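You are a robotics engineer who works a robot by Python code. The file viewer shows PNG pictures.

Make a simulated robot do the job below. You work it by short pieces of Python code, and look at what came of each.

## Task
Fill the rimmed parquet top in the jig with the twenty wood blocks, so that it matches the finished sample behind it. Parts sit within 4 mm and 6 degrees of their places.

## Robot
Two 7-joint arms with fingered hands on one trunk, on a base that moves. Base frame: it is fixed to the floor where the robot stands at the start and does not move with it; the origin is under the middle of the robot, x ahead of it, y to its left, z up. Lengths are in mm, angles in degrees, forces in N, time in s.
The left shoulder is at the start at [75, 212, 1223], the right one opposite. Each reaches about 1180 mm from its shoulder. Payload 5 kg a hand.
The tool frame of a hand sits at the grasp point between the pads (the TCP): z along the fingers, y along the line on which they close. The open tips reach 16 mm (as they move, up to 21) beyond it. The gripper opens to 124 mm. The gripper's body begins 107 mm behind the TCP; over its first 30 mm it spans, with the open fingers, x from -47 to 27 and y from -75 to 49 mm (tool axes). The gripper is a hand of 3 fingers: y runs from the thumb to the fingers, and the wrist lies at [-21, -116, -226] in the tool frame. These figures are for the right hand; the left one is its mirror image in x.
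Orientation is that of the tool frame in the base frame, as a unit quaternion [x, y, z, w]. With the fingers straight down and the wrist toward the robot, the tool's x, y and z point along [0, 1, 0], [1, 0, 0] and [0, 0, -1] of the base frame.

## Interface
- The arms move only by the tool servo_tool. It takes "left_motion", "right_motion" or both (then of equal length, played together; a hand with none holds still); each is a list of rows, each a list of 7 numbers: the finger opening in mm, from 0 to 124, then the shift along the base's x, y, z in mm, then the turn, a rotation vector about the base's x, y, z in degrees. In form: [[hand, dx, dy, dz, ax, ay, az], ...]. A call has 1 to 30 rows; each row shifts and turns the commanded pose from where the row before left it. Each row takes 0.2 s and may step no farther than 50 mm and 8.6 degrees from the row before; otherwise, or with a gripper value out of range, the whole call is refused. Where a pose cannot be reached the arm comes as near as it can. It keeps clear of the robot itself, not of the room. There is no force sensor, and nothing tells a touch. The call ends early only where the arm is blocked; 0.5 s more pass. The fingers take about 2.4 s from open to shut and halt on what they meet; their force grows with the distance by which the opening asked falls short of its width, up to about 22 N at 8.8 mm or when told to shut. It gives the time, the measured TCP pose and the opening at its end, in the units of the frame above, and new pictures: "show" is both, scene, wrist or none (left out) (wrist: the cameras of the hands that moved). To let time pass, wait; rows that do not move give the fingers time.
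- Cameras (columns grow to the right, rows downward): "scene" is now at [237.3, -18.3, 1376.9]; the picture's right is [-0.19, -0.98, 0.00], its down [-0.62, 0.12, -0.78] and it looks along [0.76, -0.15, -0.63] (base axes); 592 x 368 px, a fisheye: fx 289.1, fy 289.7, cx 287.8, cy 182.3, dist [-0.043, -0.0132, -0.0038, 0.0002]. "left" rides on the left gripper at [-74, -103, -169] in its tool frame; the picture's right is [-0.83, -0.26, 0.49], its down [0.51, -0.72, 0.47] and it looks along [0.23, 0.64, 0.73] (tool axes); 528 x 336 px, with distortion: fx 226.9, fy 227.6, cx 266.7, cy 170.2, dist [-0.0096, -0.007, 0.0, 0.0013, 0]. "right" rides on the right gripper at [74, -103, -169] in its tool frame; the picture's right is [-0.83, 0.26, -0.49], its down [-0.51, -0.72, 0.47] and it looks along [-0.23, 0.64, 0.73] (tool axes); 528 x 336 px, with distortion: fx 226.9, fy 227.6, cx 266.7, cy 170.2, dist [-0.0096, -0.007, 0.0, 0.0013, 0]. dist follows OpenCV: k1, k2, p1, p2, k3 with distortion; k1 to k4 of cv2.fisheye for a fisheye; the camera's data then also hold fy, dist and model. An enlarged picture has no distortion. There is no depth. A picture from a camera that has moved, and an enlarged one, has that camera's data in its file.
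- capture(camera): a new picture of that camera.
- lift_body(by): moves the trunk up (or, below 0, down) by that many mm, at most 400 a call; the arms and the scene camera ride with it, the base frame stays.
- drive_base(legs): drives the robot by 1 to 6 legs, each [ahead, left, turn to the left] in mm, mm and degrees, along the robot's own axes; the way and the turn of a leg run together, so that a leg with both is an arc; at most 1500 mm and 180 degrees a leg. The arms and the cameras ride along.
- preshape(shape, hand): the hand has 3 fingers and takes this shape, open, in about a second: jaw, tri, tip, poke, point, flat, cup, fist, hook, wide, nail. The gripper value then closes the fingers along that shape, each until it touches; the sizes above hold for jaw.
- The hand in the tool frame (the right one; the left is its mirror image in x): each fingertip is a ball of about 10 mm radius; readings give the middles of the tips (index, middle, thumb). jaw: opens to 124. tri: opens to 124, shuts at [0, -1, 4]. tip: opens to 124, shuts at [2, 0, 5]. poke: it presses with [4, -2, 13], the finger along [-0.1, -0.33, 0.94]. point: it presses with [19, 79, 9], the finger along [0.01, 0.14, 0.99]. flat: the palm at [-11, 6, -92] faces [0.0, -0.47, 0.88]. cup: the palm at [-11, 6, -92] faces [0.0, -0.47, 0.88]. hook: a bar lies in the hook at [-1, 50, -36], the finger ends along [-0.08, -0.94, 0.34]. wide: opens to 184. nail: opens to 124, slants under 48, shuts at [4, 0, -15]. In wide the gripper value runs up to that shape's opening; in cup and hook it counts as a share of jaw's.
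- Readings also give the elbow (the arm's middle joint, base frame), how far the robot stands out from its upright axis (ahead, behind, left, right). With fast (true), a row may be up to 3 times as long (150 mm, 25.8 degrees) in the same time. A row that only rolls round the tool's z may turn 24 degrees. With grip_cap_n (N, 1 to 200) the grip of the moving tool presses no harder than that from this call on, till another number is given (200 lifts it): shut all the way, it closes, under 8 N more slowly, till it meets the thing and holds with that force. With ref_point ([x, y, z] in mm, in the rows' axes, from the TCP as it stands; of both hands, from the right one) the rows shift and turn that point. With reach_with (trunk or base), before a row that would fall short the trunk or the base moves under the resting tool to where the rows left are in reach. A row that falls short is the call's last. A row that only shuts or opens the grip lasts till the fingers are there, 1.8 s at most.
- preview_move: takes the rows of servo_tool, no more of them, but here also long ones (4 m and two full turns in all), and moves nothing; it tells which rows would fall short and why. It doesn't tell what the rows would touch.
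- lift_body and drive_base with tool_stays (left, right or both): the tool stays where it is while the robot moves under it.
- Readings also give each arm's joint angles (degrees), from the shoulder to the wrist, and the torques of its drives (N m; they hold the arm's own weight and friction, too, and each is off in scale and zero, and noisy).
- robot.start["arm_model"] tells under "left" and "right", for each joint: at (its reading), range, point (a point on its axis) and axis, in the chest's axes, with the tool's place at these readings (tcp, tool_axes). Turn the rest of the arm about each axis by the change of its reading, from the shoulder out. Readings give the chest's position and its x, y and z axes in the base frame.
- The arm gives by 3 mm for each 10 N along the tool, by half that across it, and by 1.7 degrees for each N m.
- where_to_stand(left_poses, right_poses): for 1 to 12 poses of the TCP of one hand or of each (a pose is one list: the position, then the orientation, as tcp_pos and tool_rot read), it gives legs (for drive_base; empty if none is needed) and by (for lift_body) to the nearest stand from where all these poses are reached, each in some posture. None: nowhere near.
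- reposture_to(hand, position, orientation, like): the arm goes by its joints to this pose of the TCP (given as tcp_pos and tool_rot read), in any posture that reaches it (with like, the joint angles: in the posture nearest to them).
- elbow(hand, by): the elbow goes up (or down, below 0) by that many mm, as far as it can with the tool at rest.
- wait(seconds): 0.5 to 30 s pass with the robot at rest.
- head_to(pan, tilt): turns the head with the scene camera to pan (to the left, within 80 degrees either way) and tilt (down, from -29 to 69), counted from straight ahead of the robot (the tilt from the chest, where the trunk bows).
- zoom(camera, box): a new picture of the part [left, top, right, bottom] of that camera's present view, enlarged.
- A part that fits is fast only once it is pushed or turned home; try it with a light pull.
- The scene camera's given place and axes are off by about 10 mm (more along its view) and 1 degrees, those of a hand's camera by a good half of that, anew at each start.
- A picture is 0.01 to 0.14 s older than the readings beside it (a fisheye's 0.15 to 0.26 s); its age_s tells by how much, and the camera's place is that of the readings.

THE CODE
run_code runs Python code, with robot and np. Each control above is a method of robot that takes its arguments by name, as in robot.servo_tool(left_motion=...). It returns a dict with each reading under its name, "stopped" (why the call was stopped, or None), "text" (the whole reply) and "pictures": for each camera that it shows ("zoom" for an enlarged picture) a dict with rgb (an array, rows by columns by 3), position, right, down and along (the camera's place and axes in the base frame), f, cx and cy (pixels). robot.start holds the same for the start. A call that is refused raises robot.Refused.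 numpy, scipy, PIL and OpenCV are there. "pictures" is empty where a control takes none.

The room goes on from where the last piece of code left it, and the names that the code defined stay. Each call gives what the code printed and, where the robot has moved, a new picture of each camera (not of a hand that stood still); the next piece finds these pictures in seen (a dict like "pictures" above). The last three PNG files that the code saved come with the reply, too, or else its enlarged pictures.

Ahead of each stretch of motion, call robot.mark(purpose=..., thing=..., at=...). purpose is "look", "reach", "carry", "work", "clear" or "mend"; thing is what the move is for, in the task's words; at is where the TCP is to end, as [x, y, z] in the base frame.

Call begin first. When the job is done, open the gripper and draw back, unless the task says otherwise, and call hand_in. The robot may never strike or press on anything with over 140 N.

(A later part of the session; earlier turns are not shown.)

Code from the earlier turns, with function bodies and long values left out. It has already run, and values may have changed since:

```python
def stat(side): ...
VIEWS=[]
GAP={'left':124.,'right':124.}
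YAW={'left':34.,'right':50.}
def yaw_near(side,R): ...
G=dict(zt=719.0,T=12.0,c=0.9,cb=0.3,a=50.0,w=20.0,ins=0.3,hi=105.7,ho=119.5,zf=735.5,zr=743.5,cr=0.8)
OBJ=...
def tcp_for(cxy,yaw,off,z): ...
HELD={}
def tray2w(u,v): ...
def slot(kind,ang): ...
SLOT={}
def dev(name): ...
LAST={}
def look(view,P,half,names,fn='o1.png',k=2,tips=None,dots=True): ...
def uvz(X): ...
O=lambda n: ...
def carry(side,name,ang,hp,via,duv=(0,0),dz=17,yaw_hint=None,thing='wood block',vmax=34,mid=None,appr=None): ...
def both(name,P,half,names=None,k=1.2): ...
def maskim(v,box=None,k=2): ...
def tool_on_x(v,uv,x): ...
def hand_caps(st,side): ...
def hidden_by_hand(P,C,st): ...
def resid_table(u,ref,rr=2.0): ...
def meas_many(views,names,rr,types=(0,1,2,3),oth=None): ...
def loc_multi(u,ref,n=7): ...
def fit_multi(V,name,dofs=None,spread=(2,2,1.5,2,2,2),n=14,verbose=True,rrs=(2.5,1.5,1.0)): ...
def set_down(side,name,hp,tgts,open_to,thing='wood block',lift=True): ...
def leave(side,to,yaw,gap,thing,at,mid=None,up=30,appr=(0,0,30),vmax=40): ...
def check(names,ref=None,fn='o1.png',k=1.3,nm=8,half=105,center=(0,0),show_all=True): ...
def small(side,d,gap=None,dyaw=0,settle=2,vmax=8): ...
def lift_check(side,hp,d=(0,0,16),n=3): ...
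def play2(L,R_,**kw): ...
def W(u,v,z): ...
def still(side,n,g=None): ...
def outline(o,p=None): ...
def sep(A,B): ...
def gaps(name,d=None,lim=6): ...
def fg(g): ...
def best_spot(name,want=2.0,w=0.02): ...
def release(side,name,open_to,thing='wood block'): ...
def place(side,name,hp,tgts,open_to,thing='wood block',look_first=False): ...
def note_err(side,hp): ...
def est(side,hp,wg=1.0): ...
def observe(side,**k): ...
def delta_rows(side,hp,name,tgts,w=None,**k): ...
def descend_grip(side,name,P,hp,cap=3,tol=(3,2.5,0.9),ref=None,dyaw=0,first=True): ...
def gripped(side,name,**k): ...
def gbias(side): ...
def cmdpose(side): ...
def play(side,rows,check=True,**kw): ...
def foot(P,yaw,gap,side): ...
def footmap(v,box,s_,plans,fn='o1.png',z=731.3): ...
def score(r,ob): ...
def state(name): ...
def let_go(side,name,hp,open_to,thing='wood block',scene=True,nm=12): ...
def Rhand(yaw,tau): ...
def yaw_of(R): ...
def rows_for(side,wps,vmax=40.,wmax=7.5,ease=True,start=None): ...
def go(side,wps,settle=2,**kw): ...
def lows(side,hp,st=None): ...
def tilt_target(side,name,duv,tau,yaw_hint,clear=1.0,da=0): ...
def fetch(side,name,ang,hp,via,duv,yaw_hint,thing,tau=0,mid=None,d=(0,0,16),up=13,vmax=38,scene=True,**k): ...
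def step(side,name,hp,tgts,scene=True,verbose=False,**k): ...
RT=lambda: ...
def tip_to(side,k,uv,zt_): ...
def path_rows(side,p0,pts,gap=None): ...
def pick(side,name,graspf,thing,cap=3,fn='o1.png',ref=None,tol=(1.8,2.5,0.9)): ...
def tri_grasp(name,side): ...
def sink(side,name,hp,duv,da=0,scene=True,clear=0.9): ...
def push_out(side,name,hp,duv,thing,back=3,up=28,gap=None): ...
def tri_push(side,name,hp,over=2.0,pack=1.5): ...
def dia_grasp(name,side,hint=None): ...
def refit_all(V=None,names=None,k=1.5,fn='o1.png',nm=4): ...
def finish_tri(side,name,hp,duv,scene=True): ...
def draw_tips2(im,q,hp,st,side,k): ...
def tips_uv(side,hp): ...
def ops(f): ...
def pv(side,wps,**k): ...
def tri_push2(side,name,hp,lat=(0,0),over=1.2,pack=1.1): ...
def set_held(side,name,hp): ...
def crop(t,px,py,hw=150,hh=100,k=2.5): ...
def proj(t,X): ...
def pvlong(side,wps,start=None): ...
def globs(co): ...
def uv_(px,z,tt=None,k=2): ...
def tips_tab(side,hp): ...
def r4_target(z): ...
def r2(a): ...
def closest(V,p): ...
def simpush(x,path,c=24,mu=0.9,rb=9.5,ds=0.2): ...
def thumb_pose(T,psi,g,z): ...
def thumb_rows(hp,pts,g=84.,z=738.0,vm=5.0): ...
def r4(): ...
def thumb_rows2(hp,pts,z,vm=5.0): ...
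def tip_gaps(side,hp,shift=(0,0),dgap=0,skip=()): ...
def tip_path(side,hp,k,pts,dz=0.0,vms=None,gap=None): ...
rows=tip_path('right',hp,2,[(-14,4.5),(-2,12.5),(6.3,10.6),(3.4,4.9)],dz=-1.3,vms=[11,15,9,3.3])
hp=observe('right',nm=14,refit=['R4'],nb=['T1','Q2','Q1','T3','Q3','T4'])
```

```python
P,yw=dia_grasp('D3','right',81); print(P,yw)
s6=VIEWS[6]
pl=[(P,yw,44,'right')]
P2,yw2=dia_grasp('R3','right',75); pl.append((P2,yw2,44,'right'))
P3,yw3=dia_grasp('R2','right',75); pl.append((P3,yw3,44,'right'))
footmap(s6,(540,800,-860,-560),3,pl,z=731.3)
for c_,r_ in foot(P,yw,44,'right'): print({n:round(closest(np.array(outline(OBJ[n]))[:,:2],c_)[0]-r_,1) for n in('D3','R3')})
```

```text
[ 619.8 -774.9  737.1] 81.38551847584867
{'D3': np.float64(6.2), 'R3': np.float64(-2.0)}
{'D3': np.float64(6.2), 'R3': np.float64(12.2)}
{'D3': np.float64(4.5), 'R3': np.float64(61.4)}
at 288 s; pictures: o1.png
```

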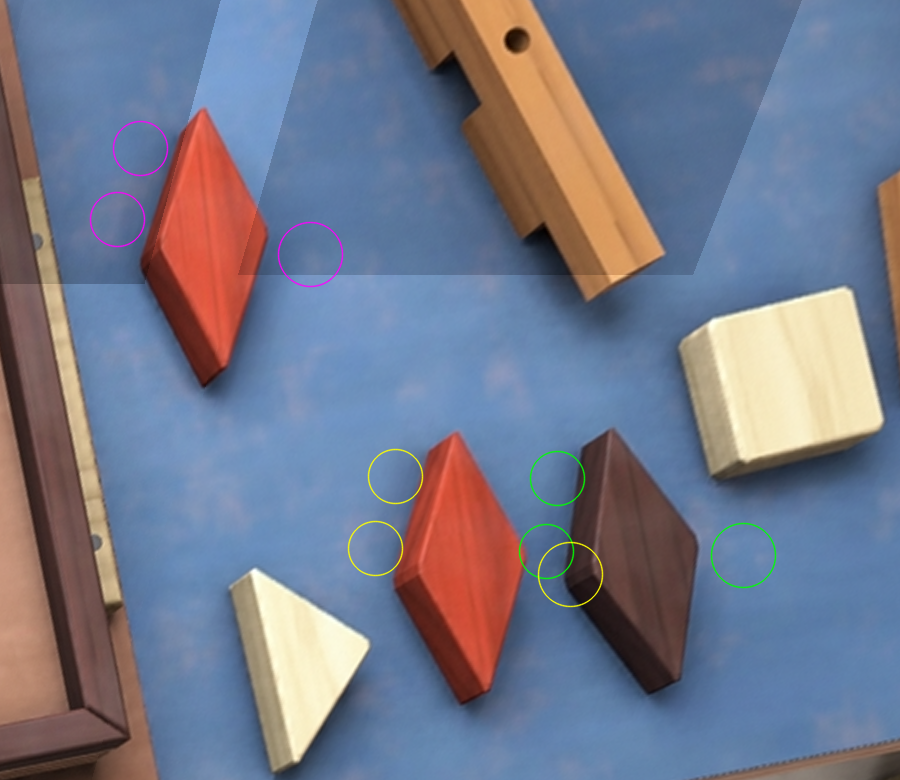

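```python
def dia_grasp2(name,side,hint=None,c=4.4,y=-0.7,z=17.8):
    o=OBJ[name]['p']; m=1 if side=='right' else -1; yw=o[2]+67.5*m; hint=YAW[side] if hint is None else hint; yw+=180*np.round((hint-yw)/180)
    return tcp_for(o[:2],yw,(c*m,y),G['zt']+z),yw
gD3=lambda n,s_:dia_grasp2(n,s_,81,c=5.2,y=1.3)
P,yw=gD3('D3','right')
for c_,r_ in foot(P,yw,40,'right'): print({n:round(closest(np.array(outline(OBJ[n]))[:,:2],c_)[0]-r_,1) for n in('D3','R3')})
b=RT()@np.array([0.8,2.0,0])
robot.mark(purpose='clear',thing='red diamond block',at=(hp[0]+b+[0,0,18]).tolist())
play('right',[[42.,float(b[0]),float(b[1]),4,0,0,0],[42.,0,0,14,0,0,0]])
st=cmdpose('right')
w=[(st[0]+[0,-8,18],-33,42,-10),(P+[8,45,55],yw-14,40,0),(P+[0,0,30],yw,40,0)]
robot.mark(purpose='reach',thing='dark diamond block',at=P.tolist())
go('right',w,start=st,vmax=42,wmax=8.2); stat('right')
refit_all(k=2)
```

```text
{'D3': np.float64(2.2), 'R3': np.float64(2.0)}
{'D3': np.float64(2.2), 'R3': np.float64(15.8)}
{'D3': np.float64(4.5), 'R3': np.float64(61.5)}
   moved [-1.1  3.7 17.6] asked [ 0.4  2.1 18. ] off cmd [ 0.8  1.9 -1.1]
   moved [ -47.  -314.4  -11.9] asked [ -50.  -313.5  -12.2] off cmd [ 3.9  1.  -0.7]
right p [ 620.8 -777.   768.9] yaw 81.28 z [0.006, 0.006, -1.0] gap 39.7 jaw tips [[9.5, 30.2, 4.1], [-15.2, 29.2, 5.3], [-0.2, -31.6, 4.1]] q [112.1, 82.0, -113.2, 69.2, 139.9, -71.5, -112.5] elb [252.5, -758.0, 1194.0] t 293.2
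tray moved [0.2, -0.2] -0.04 deg score 315/356
{'S1': [1.1, 0.4, -0.0], 'S2': [-0.7, 1.1, 0.1], 'S3': [0.2, -0.9, -0.0], 'S4': [-0.7, 1.2, -0.1], 'T1': [1.6, -0.7, 0.6], 'T2': [-0.6, 1.4, 0.2], 'T3': [1.5, 1.1, -0.0], 'T4': [-1.1, -1.2, 0.0], 'Q1': [1.5, -1.4, -0.1], 'Q2': [-1.0, -1.2, 0.2], 'Q3': [1.5, 0.2, -0.1], 'Q4': [-1.2, 1.3, 0.0], 'R4': [0.3, -0.3, -0.6]}
at 293 s; pictures: scene, right, o1.png
```

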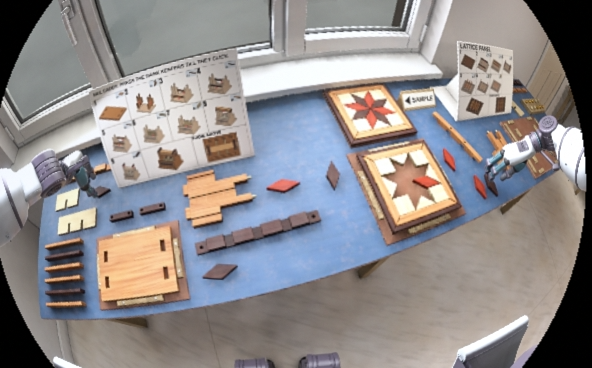

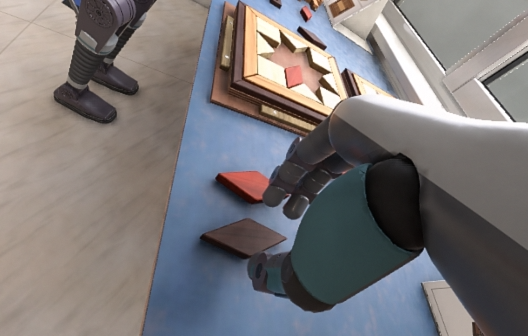

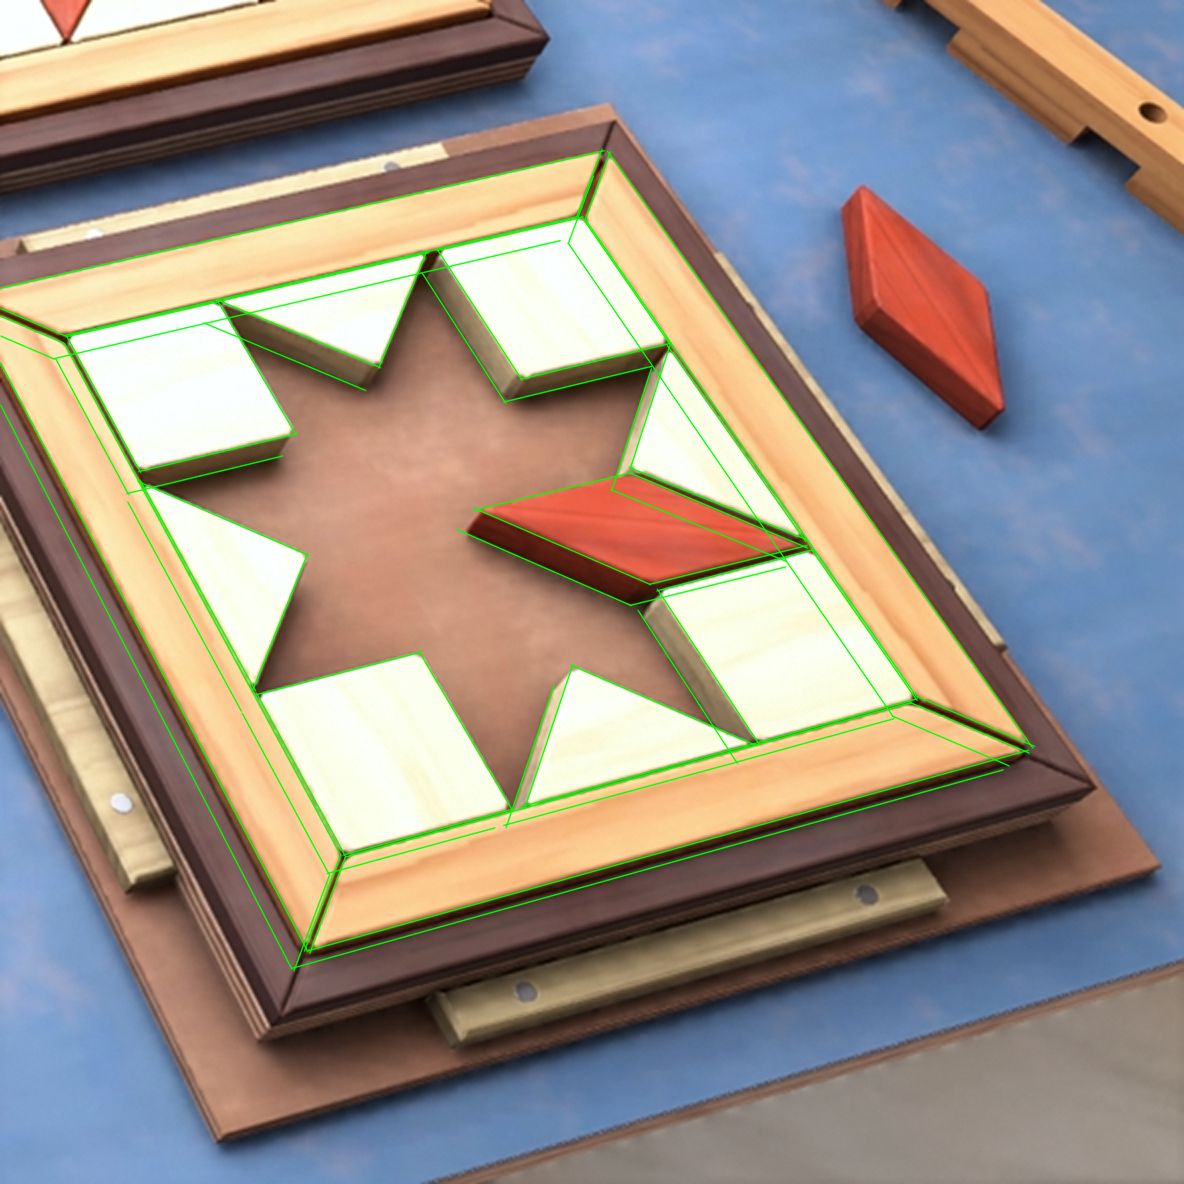

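```python
gD4=lambda n,s_:dia_grasp2(n,s_,30,c=3.8)
hpl=observe('left',refit=['D4'],scene=False,nm=14)
P,yw=gD4('D4','left'); print(P,yw,hpl[0]-P,YAW['left'],GAP['left'])
look(LAST['V'][0],[*OBJ['D4']['p'][:2],731],75,['D4'],'o1.png',k=1.8)
```

```text
view 187 left ex [-0.0, 0.0, -0.0, -0.0, -0.0, -0.2] ref 0/0 {'D4': '40/42'}
 hand [681.  457.1 767.6] yaw 30.25 tilt [0.004, 0.002] true-cmd [ 0.9  0.9 -1.7]
  nb {}
  D4 [681.5, 452.7, 97.5] sd [0.94, 0.93, 0.22]  
[680.2 456.3 737.1] 29.984179927533532 [ 0.7  0.9 30.4] 30.254390922230403 46.0
at 293 s; pictures: o1.png
```

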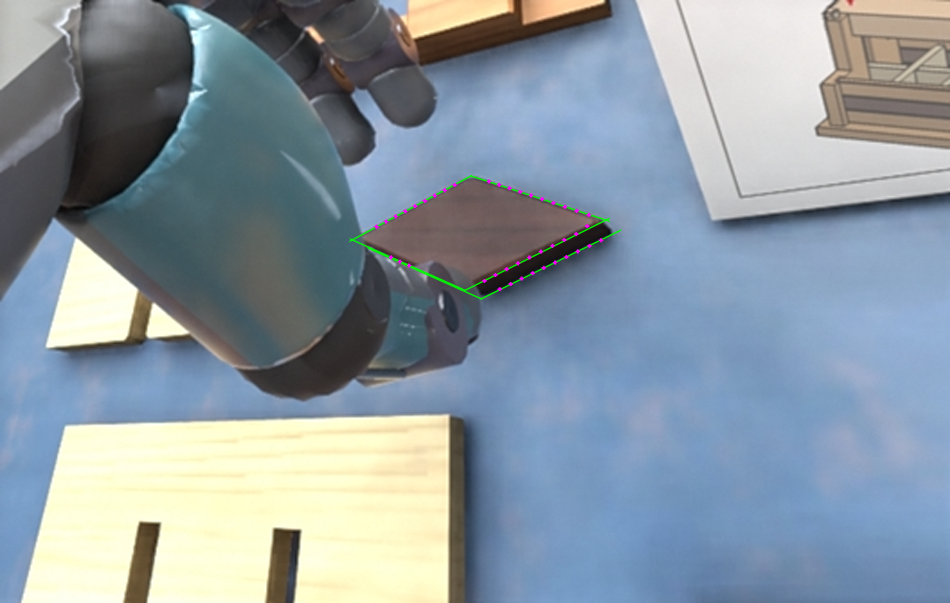

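```python
hpl=pick('left','D4',gD4,'dark diamond block')
print(HELD['left'])
```

```text
hover err [ 0.8  0.9 30.2] dyaw -0.3 n 42 ex [ 0.   0.  -0.4]
   moved [ -0.2  -0.9 -30.5] asked [ -0.3  -0.7 -31.1] off cmd [ 1.   0.7 -0.9]
 down err [ 0.   1.2 -0.9] reading z 18.0 vision z 18.7
left p [680.9 456.4 737.6] yaw 29.64 z [0.001, 0.002, -1.0] gap 30.0 jaw tips [[-8.0, 24.5, 5.1], [15.5, 25.5, 4.5], [0.3, -27.6, 4.3]] q [103.8, 83.4, -108.4, 113.4, 30.1, -51.7, 89.3] elb [236.4, 605.6, 1187.6] t 296.0
   D4 score 23.1/32 [680.52, 451.59, 98.83] sd [0.12, 0.18, 0.3]
   D4 score 15.4/25 [681.63, 453.56, 97.01] sd [0.16, 0.24, 0.41]
 view 190 [] 0 ex [0.0, 0.0, 0.0] hand [680.9 456.4 737.6] in hand [-4.  -2.7 18.3] angle 69.2
('D4', array([-4. , -2.7, 18.3]), array([[ 0.9,  0.4,  0. ],
       [ 0.4, -0.9,  0. ],
       [ 0. , -0. , -1. ]]))
at 296 s; pictures: scene, left, o1.png
```

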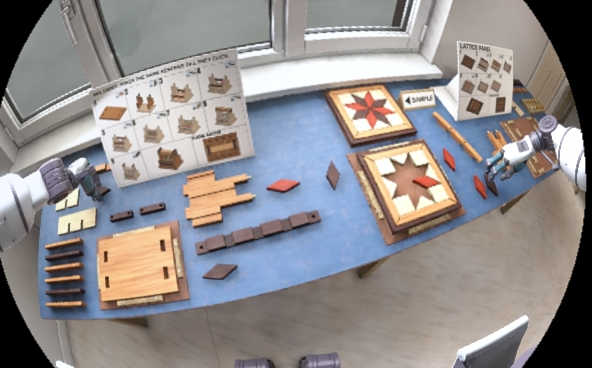

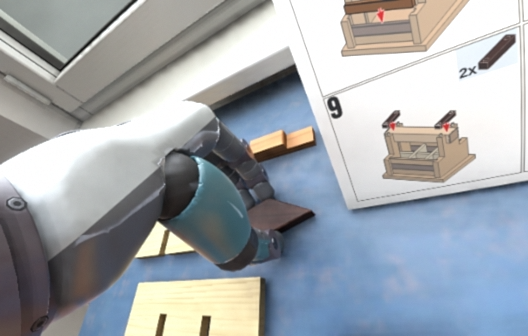

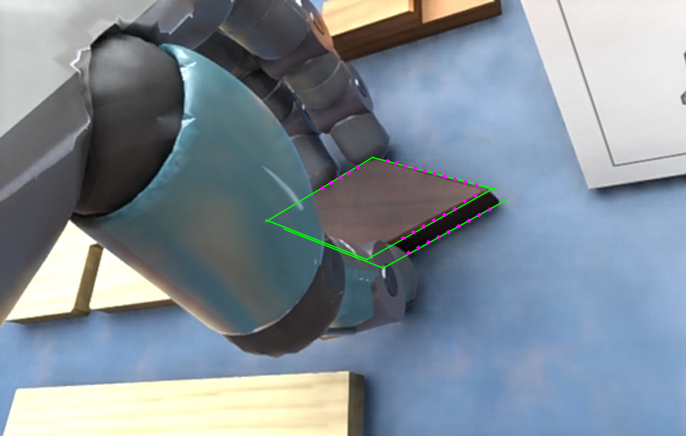

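```python
SLOT['D4']=292.5
Pt,ywt,h=tilt_target('left','D4',(0.55,3.2),-12,-124); print(Pt,ywt,h,lows('left',(Pt,Rhand(ywt,-12))),fg(gaps('D4',np.array([0.55,3.2,0]))))
st=cmdpose('left'); st=(st[0]+[0,0,16],st[1]); y0=yaw_near('left',st[1])
via=[(-8,0,30,0),(-50,-20,62,-8)]; mid=[(W(620,100,822),-15),(W(590,-150,822),-60),(W(560,-400,822),-105)]
wps=[(st[0]+np.array(x_[:3]),y0+x_[3],0) for x_ in via]+[(p_,y_,0) for p_,y_ in mid]+[(Pt+[0,8,35],ywt,0,-12),(Pt+[0,0,13],ywt,0,-12)]
rr=np.array(rows_for('left',wps,start=st,vmax=45)); print(len(rr))
print(pvlong('left',[(w_[0],w_[1],0,w_[3] if len(w_)>3 else 0) for w_ in wps]+[(Pt,ywt,0,-12),(Pt+[10,-25,0],ywt,0,-12)],start=st))
print(np.array([uvz(p_) for p_ in st[0]+np.cumsum(rr[:,1:4],0)]).round(0)[:10])
```

```text
[ 672.6 -489.7  761.5] -125.59053832301308 5.885359588964661 [ 1.3 13.2] {'T1': 2.7, 'Q1': 1.8, 'R4': 0.7}
27
(13, 'every row is in reach')
[[749. 317. 773.]
 [724. 312. 801.]
 [696. 289. 816.]
 [679. 248. 818.]
 [662. 207. 819.]
 [646. 165. 820.]
 [629. 123. 821.]
 [618.  82. 822.]
 [613.  40. 822.]
 [608.  -1. 822.]]
at 296 s; pictures: scene
```

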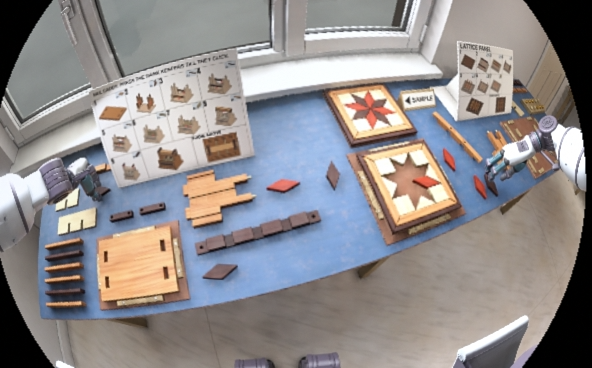

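```python
NB=['T1','Q2','Q1','T3','Q3','T4','T2','Q4','R4']
hpl=fetch('left','D4',292.5,hpl,via,(0.55,3.2),-124,'dark diamond block',tau=-12,mid=mid,vmax=45,up=14,nb=['T1','Q2','Q1','T3','T4','R4'])
print(state('D4'),fg(gaps('D4')))
both('D4',[*tray2w(10,-35),752],60)
```

```text
to [ 672.6 -489.7  761.5] -125.6 h 5.9
   moved [-2.6 -0.8 14.2] asked [ 0.  0. 16.] off cmd [-1.5  0.  -2.4]
 gap 30.0 -> 29.7
   moved [  -5.8 -944.7   21.3] asked [  -7.2 -945.9   21.5] off cmd [-0.   1.2 -2.6]
left p [ 672.5 -489.1  773.1] yaw -125.57 z [-0.118, -0.173, -0.978] gap 29.6 jaw tips [[-8.0, 24.5, 5.1], [15.5, 25.5, 4.5], [0.3, -27.6, 4.3]] q [97.9, -9.8, -92.5, 56.4, 120.2, -58.9, -75.7] elb [586.4, 14.6, 1057.6] t 303.0
 view 191 left ex [0.1, -0.1, -0.1, 0.2, 1.9, 0.5] ref 38/54 {'D4': '27/29', 'T1': '1/1', 'Q2': '43/55', 'Q1': '14/17', 'T3': '40/43', 'T4': '37/45', 'R4': '14/23'}
 view 192 scene ex [0.0, 0.0, 0.0, -0.6, 0.1, 1.4] ref 100/106 {'D4': '37/45', 'T1': '17/17', 'Q2': '42/51', 'Q1': '14/14', 'T3': '29/37', 'T4': '39/44', 'R4': '46/50'}
 hand [ 672.7 -487.1  773.4] yaw -125.65 tilt [-0.117, -0.172] true-cmd [ 0.1  3.2 -2.3]
  nb {'T1': [1.7, -1.0, 0.5], 'Q2': [-1.0, -1.6, 0.3], 'Q1': [1.4, -1.4, -0.0], 'T3': [1.6, 0.3, -0.1], 'T4': [-1.1, -1.7, -0.0], 'R4': [0.4, -0.5, -0.5]}
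  D4 [668.7, -489.8, -57.2, 756.5, -12.5, -3.6] sd [0.17, 0.22, 0.17, 0.17, 0.67, 0.33] dev [0.33, 1.45, -0.79] over floor 19.3
  in hand [-1.7  0.9 17.5] {'S3': 5.7, 'T1': 1.0, 'Q1': 2.0, 'R4': 0.8}
 lows [13.2 25.1]
[ 0.3  1.5 -0.8 19.3] {'S3': 5.7, 'T1': 1.0, 'Q1': 2.0, 'R4': 0.8}
at 303 s; pictures: scene, left, o1.png
```

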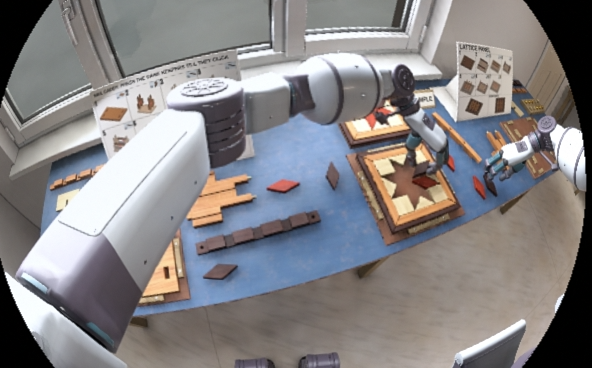

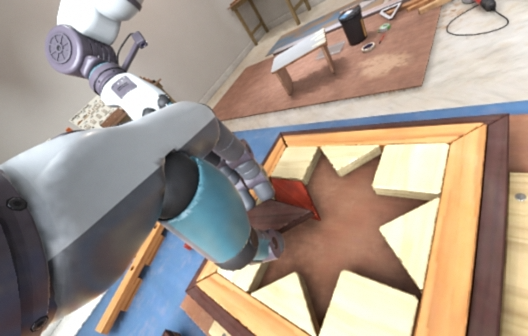

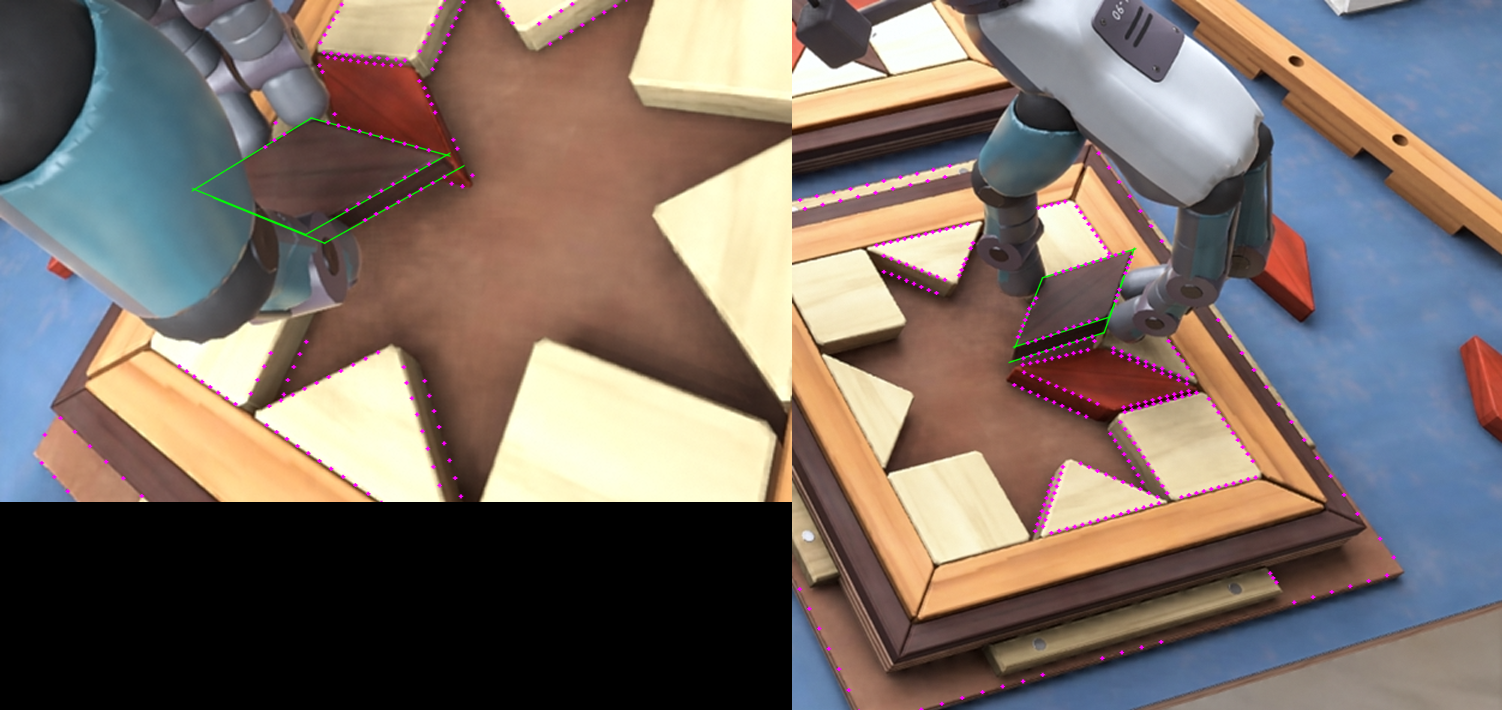

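```python
nb4=['T1','Q2','Q1','T3','T4','R4']
print(tip_gaps('left',hpl,np.array([0.7,3.2])-dev('D4')[:2],skip=['D4']))
hpl=step('left','D4',hpl,[(0.75,3.2,-0.4,16.5),(0.75,3.2,-0.4,12.5)],nb=nb4)
print(fg(gaps('D4')),tip_gaps('left',hpl,skip=['D4']))
both('D4',[*tray2w(10,-35),750],50)
```

```text
[{'T1': np.float64(-5.8), 'R4': np.float64(-9.3)}, {'T1': np.float64(-8.6)}, {}]
   moved [-0.4  0.7 -5.1] asked [ 0.1  1.8 -6.8] off cmd [-0.5  0.1 -0.9]
  in hand [-3.6 -0.5 18.2] {'T1': 2.8, 'Q1': 1.5, 'R4': 1.5}
 -> [0.77, 2.77, -0.2, 13.27] tilt [-12.6, -2.9] TCPz 768.4 lows [ 8.4 19.9] true-cmd [ 0.9  0.8 -0.5]
{'T1': 2.8, 'Q1': 1.5, 'R4': 1.5} [{'T1': np.float64(-8.5), 'R4': np.float64(-9.1)}, {'T1': np.float64(-7.1)}, {'Q1': np.float64(4.4)}]
at 304 s; pictures: scene, left, o1.png
```

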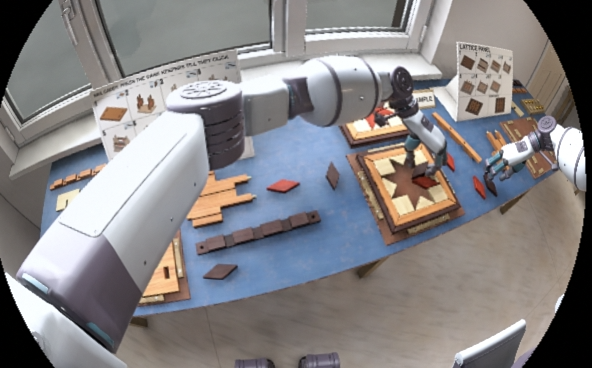

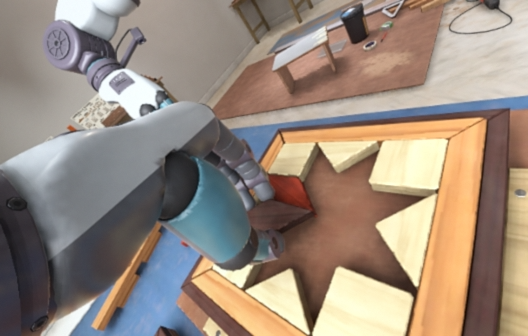

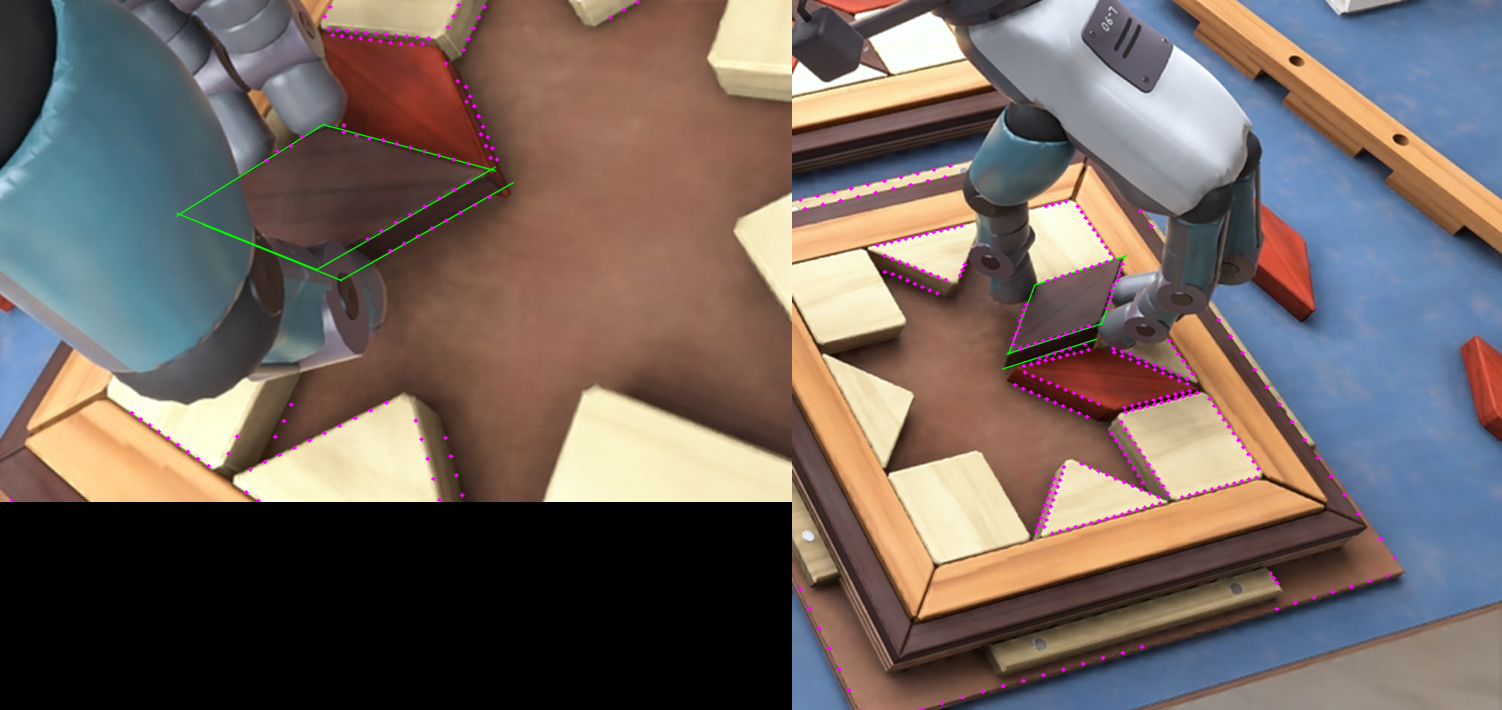

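```python
hpl=step('left','D4',hpl,[(0.6,2.9,-0.3,9.6),(0.6,2.9,-0.3,6.6)],nb=nb4)
print(fg(gaps('D4')),tip_gaps('left',hpl,skip=['D4']),{n:dev(n).round(1) for n in('R4','Q1','T1')})
both('D4',[*tray2w(10,-35),748],50)
```

```text
moved [ 0.7  0.5 -6.7] asked [-0.2  0.1 -6.7] off cmd [ 0.4  0.5 -0.9]
  in hand [-2.5  0.4 18.7] {'T1': 2.3, 'Q1': 1.0, 'R4': 1.3}
 -> [1.18, 1.32, 0.28, 6.56] tilt [-11.9, -4.3] TCPz 762.0 lows [ 1.8 13.5] true-cmd [ 1.4  0.9 -0.3]
{'T1': 2.3, 'Q1': 1.0, 'R4': 1.3} [{'T1': np.float64(-8.6), 'R4': np.float64(-9.0)}, {'T1': np.float64(-9.8)}, {'Q1': np.float64(4.5)}] {'R4': array([ 0.2, -1. , -0.5]), 'Q1': array([ 1.4, -1.7,  0.2]), 'T1': array([ 1.7, -1.2,  0.5])}
at 305 s; pictures: scene, left, o1.png
```

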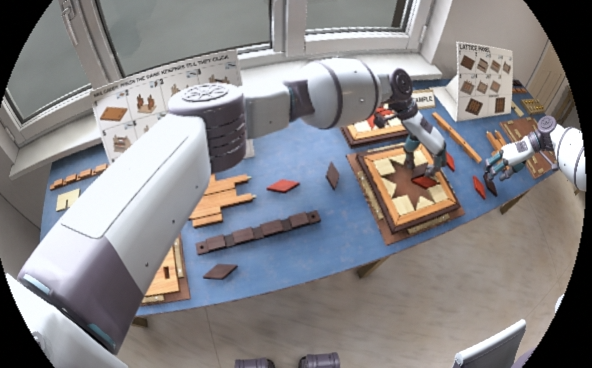

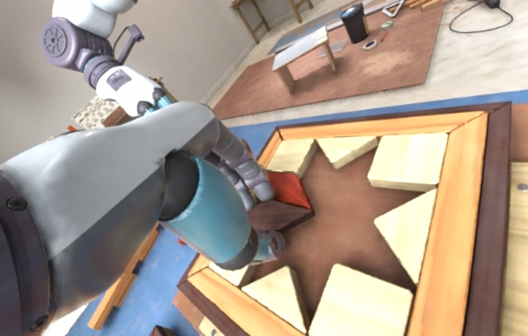

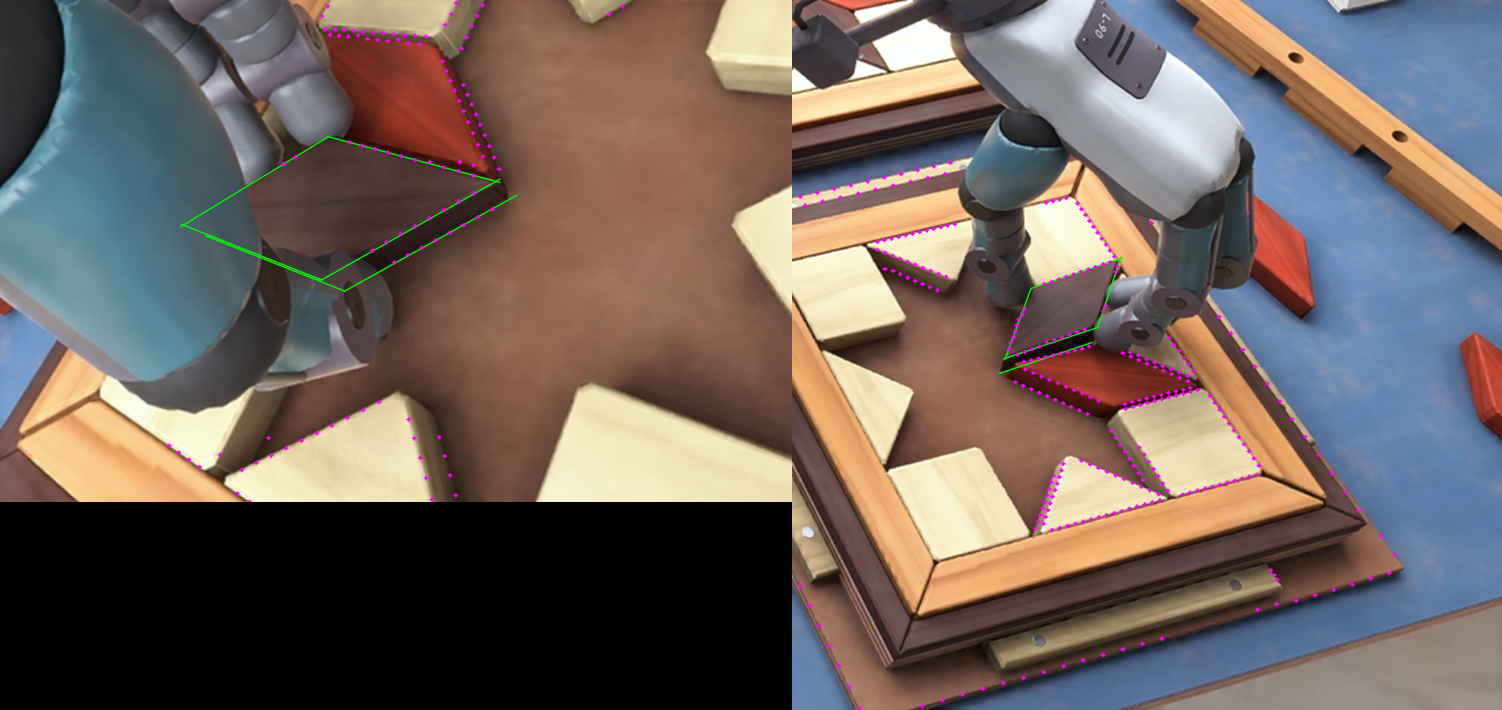

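```python
hpl=let_go('left','D4',hpl,41,'dark diamond block')
hpl=observe('left',nm=10,refit=['D4'],nb=nb4)
print(fg(gaps('D4')),tips_uv('left',hpl).round(1),lows('left',hpl),tip_gaps('left',hpl))
both('D4',[*tray2w(10,-35),748],50)
```

```text
landed [0.55, 0.68, 0.78] shift in tool [0.0, 0.9] turn 0.5 (in-hand y was 0.4) {'S3': 5.4, 'T1': 1.7, 'Q1': 1.6, 'R4': 0.5} n 66
 view 199 left ex [0.1, -0.0, 0.0, 0.7, 0.8, 0.9] ref 43/52 {'D4': '31/36', 'T1': '6/7', 'Q2': '41/53', 'Q1': '4/5', 'T3': '36/40', 'T4': '38/45', 'R4': '34/37'}
 view 200 scene ex [0.0, 0.0, 0.0, -0.6, -0.2, 0.8] ref 92/105 {'D4': '25/30', 'T1': '19/20', 'Q2': '40/48', 'Q1': '26/31', 'T3': '28/30', 'T4': '38/44', 'R4': '44/47'}
 hand [ 673.4 -487.   761.5] yaw -125.08 tilt [-0.114, -0.169] true-cmd [ 1.   1.4 -0.8]
  nb {'T1': [1.7, -1.3, 0.9], 'Q2': [-1.1, -2.0, 0.2], 'Q1': [1.6, -1.9, 0.2], 'T3': [1.5, -0.1, -0.1], 'T4': [-1.3, -2.1, -0.1], 'R4': [0.1, -1.2, -0.4]}
  D4 [668.8, -490.3, -55.7] sd [0.15, 0.18, 0.2] dev [0.43, 0.67, 0.78] 
{'S3': 5.5, 'T1': 1.7, 'Q1': 1.6, 'R4': 0.5} [[ -4.7 -54.7  25.8]
 [ 12.7 -70.7  25.4]
 [ 45.4 -17.   14.4]] [ 0.3 14. ] [{'T1': np.float64(-7.7), 'D4': np.float64(-1.9), 'R4': np.float64(-9.6)}, {'T1': np.float64(-4.6), 'D4': np.float64(-2.9)}, {}]
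at 307 s; pictures: scene, left, o1.png
```

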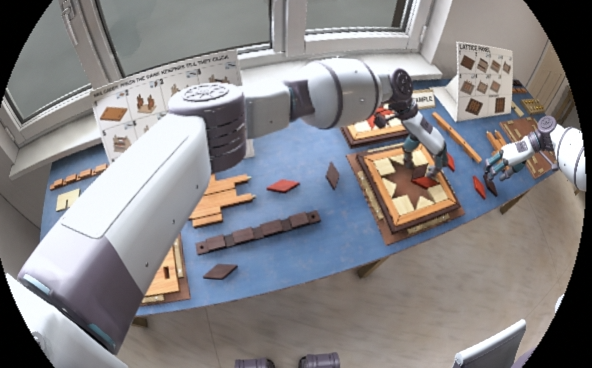

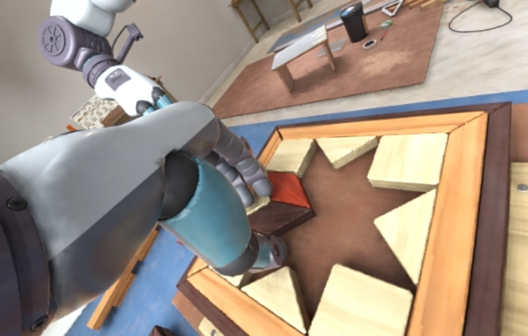

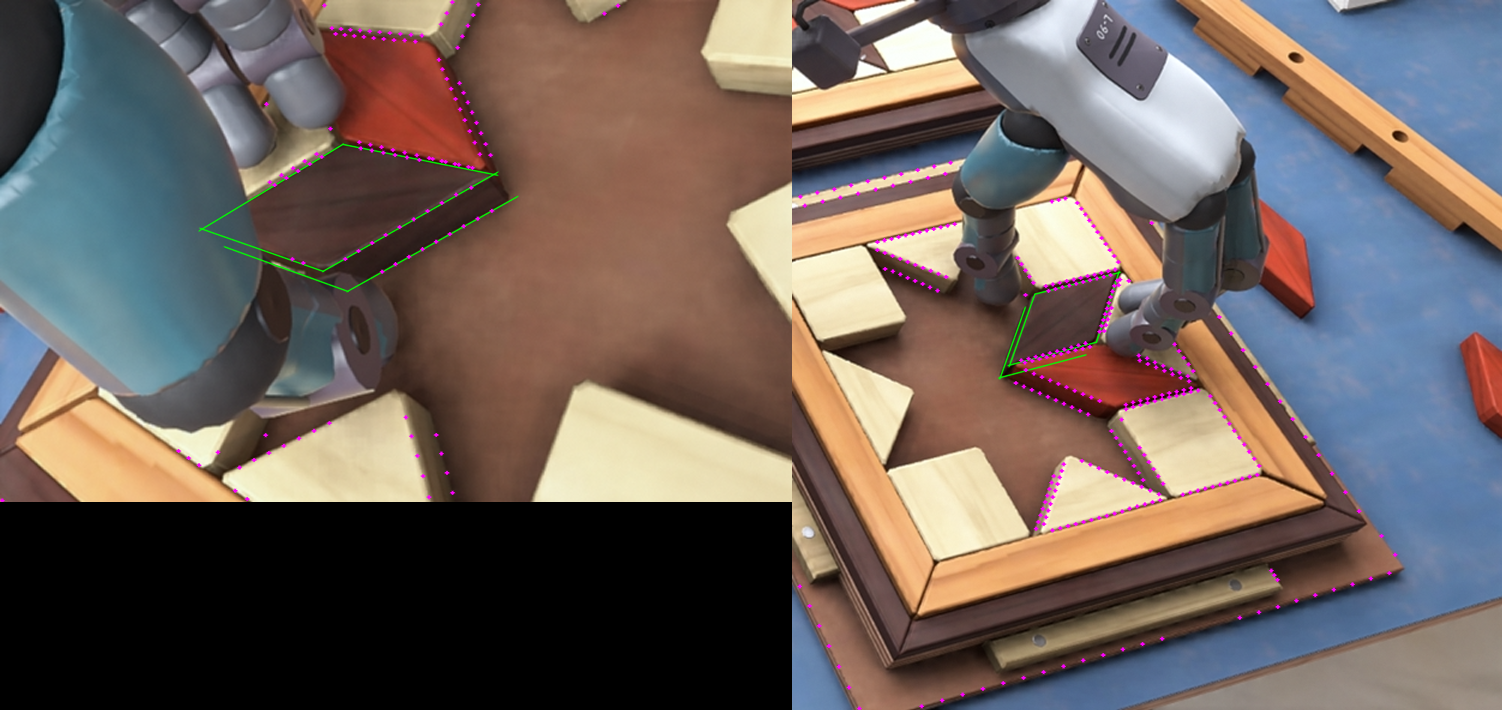

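```python
rows=tip_path('left',hpl,2,[(33.4,-14.2),(30.5,-20.6)],dz=0.6,vms=[7,3.6])
robot.mark(purpose='work',thing='dark diamond block: push it home',at=(hpl[0]+np.array(rows)[:,1:4].sum(0)).tolist())
play('left',rows+still('left',2))
OBJ['D4']['p'][:2]=tray2w(*(slot('d',292.5)[:2]+[0,-1.0]))
hpl=observe('left',nm=12,refit=['D4'],nb=nb4)
print(fg(gaps('D4')),tips_uv('left',hpl).round(1),lows('left',hpl),tip_gaps('left',hpl))
both('D4',[*tray2w(10,-35),748],50)
```

```text
moved [-13.4  -6.    1.2] asked [-13.9  -6.4   0.6] off cmd [ 0.6  0.8 -0.8]
 view 201 left ex [0.0, -0.0, -0.1, 1.4, 1.4, 0.6] ref 39/47 {'D4': '10/11', 'T1': '5/6', 'Q2': '35/47', 'Q1': '18/23', 'T3': '25/29', 'T4': '39/45', 'R4': '25/32'}
 view 202 scene ex [0.0, 0.0, 0.0, -0.2, 0.0, 0.9] ref 103/110 {'D4': '12/16', 'T1': '8/9', 'Q2': '40/52', 'Q1': '17/20', 'T3': '29/39', 'T4': '38/44', 'R4': '35/38'}
 hand [ 660.4 -492.4  762.5] yaw -125.17 tilt [-0.116, -0.163] true-cmd [ 1.9  2.4 -0.4]
  nb {'T1': [1.5, -1.4, 0.8], 'Q2': [-1.1, -1.7, 0.2], 'Q1': [1.5, -1.8, -0.1], 'T3': [1.7, 0.1, -0.1], 'T4': [-1.2, -1.9, -0.1], 'R4': [-1.0, -1.2, 0.4]}
  D4 [667.6, -493.9, -56.1] sd [0.32, 0.52, 0.54] dev [-1.52, -2.54, 0.32] 
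{'S3': 2.1, 'T1': -2.0, 'Q1': 3.7, 'R4': 0.4} [[-18.6 -57.5  26.8]
 [ -1.2 -73.5  26.2]
 [ 32.3 -19.6  15. ]] [ 1.3 14.8] [{'T1': np.float64(0.3), 'R4': np.float64(-2.4)}, {'S3': np.float64(3.6), 'T1': np.float64(2.9)}, {'D4': np.float64(1.5)}]
at 308 s; pictures: scene, left, o1.png
```

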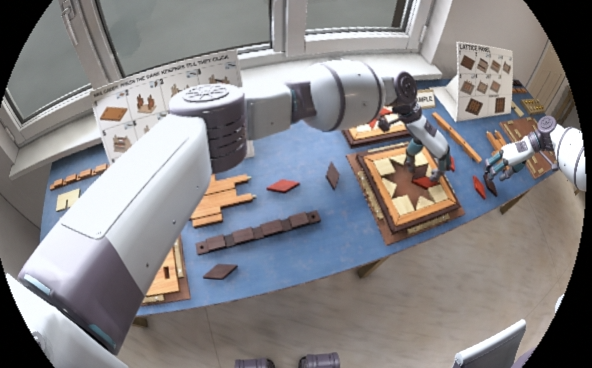

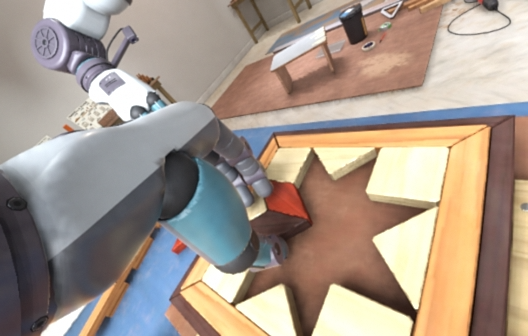

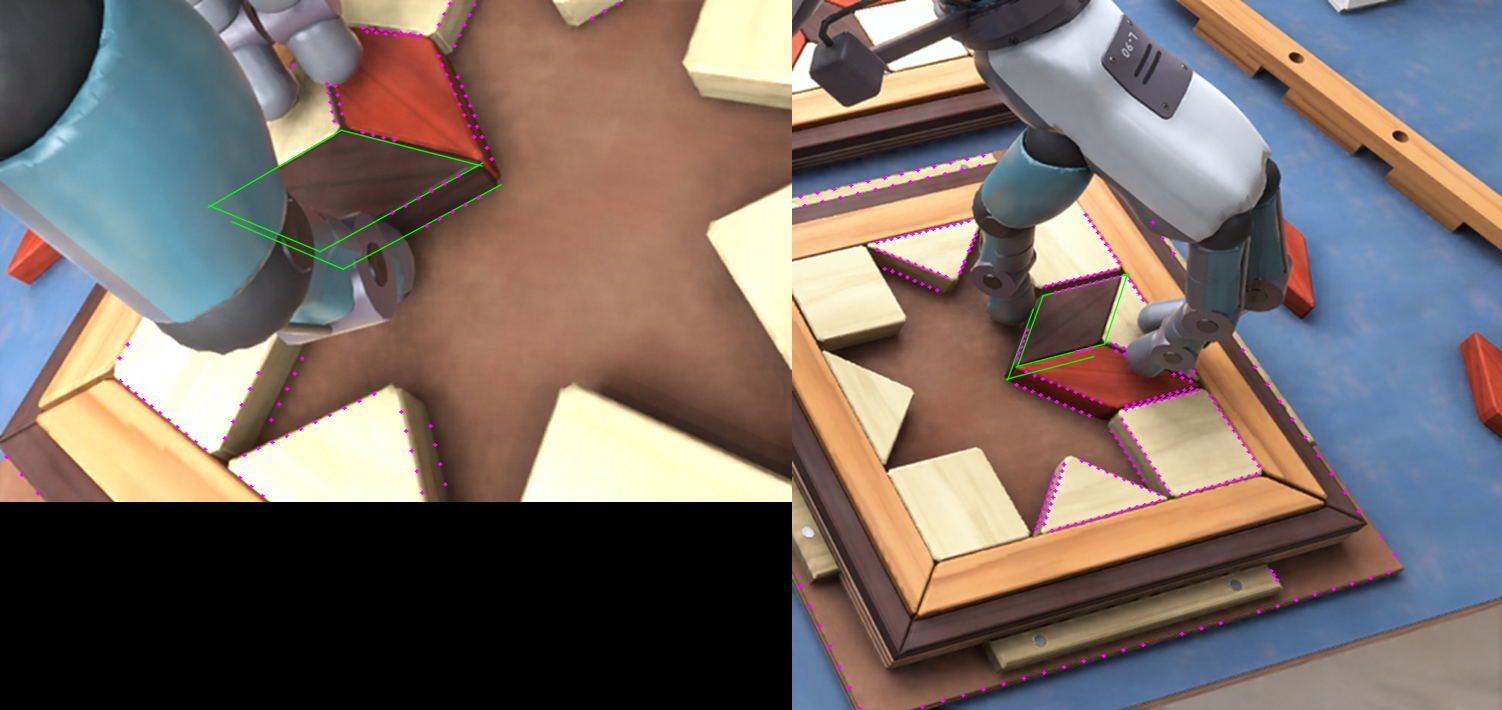

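```python
OBJ['T1']['p'][:2]=tray2w(*(slot('t',-90)[:2]+[0.0,-1.2])); OBJ['D4']['p'][:2]=tray2w(*(slot('d',292.5)[:2]+[-0.8,-1.2]))
refit_all(k=3,nm=10,fn=None)
look(LAST['S'],[*tray2w(0,-40),749],55,['D4','R4','T1','Q1','Q2','T4'],'o1.png',k=3.2,dots=True)
```

```text
tray moved [-0.01, -0.28] 0.03 deg score 235/272
{'S1': [1.0, -0.1, -0.1], 'S2': [-0.8, 1.1, 0.1], 'S3': [-0.3, -1.0, -0.0], 'S4': [-0.6, 1.1, -0.1], 'T1': [1.2, -1.1, 0.4], 'T2': [-0.5, 1.3, 0.4], 'T3': [1.6, 0.9, 0.1], 'T4': [-1.1, -1.3, 0.0], 'D4': [-1.1, -0.6, -0.4], 'Q1': [2.1, -1.4, -0.0], 'Q2': [-1.2, -1.2, -0.0], 'Q3': [1.6, 0.1, -0.1], 'Q4': [-1.2, 1.2, -0.1], 'R4': [-0.9, -1.0, 0.6]}
at 308 s; pictures: o1.png
```

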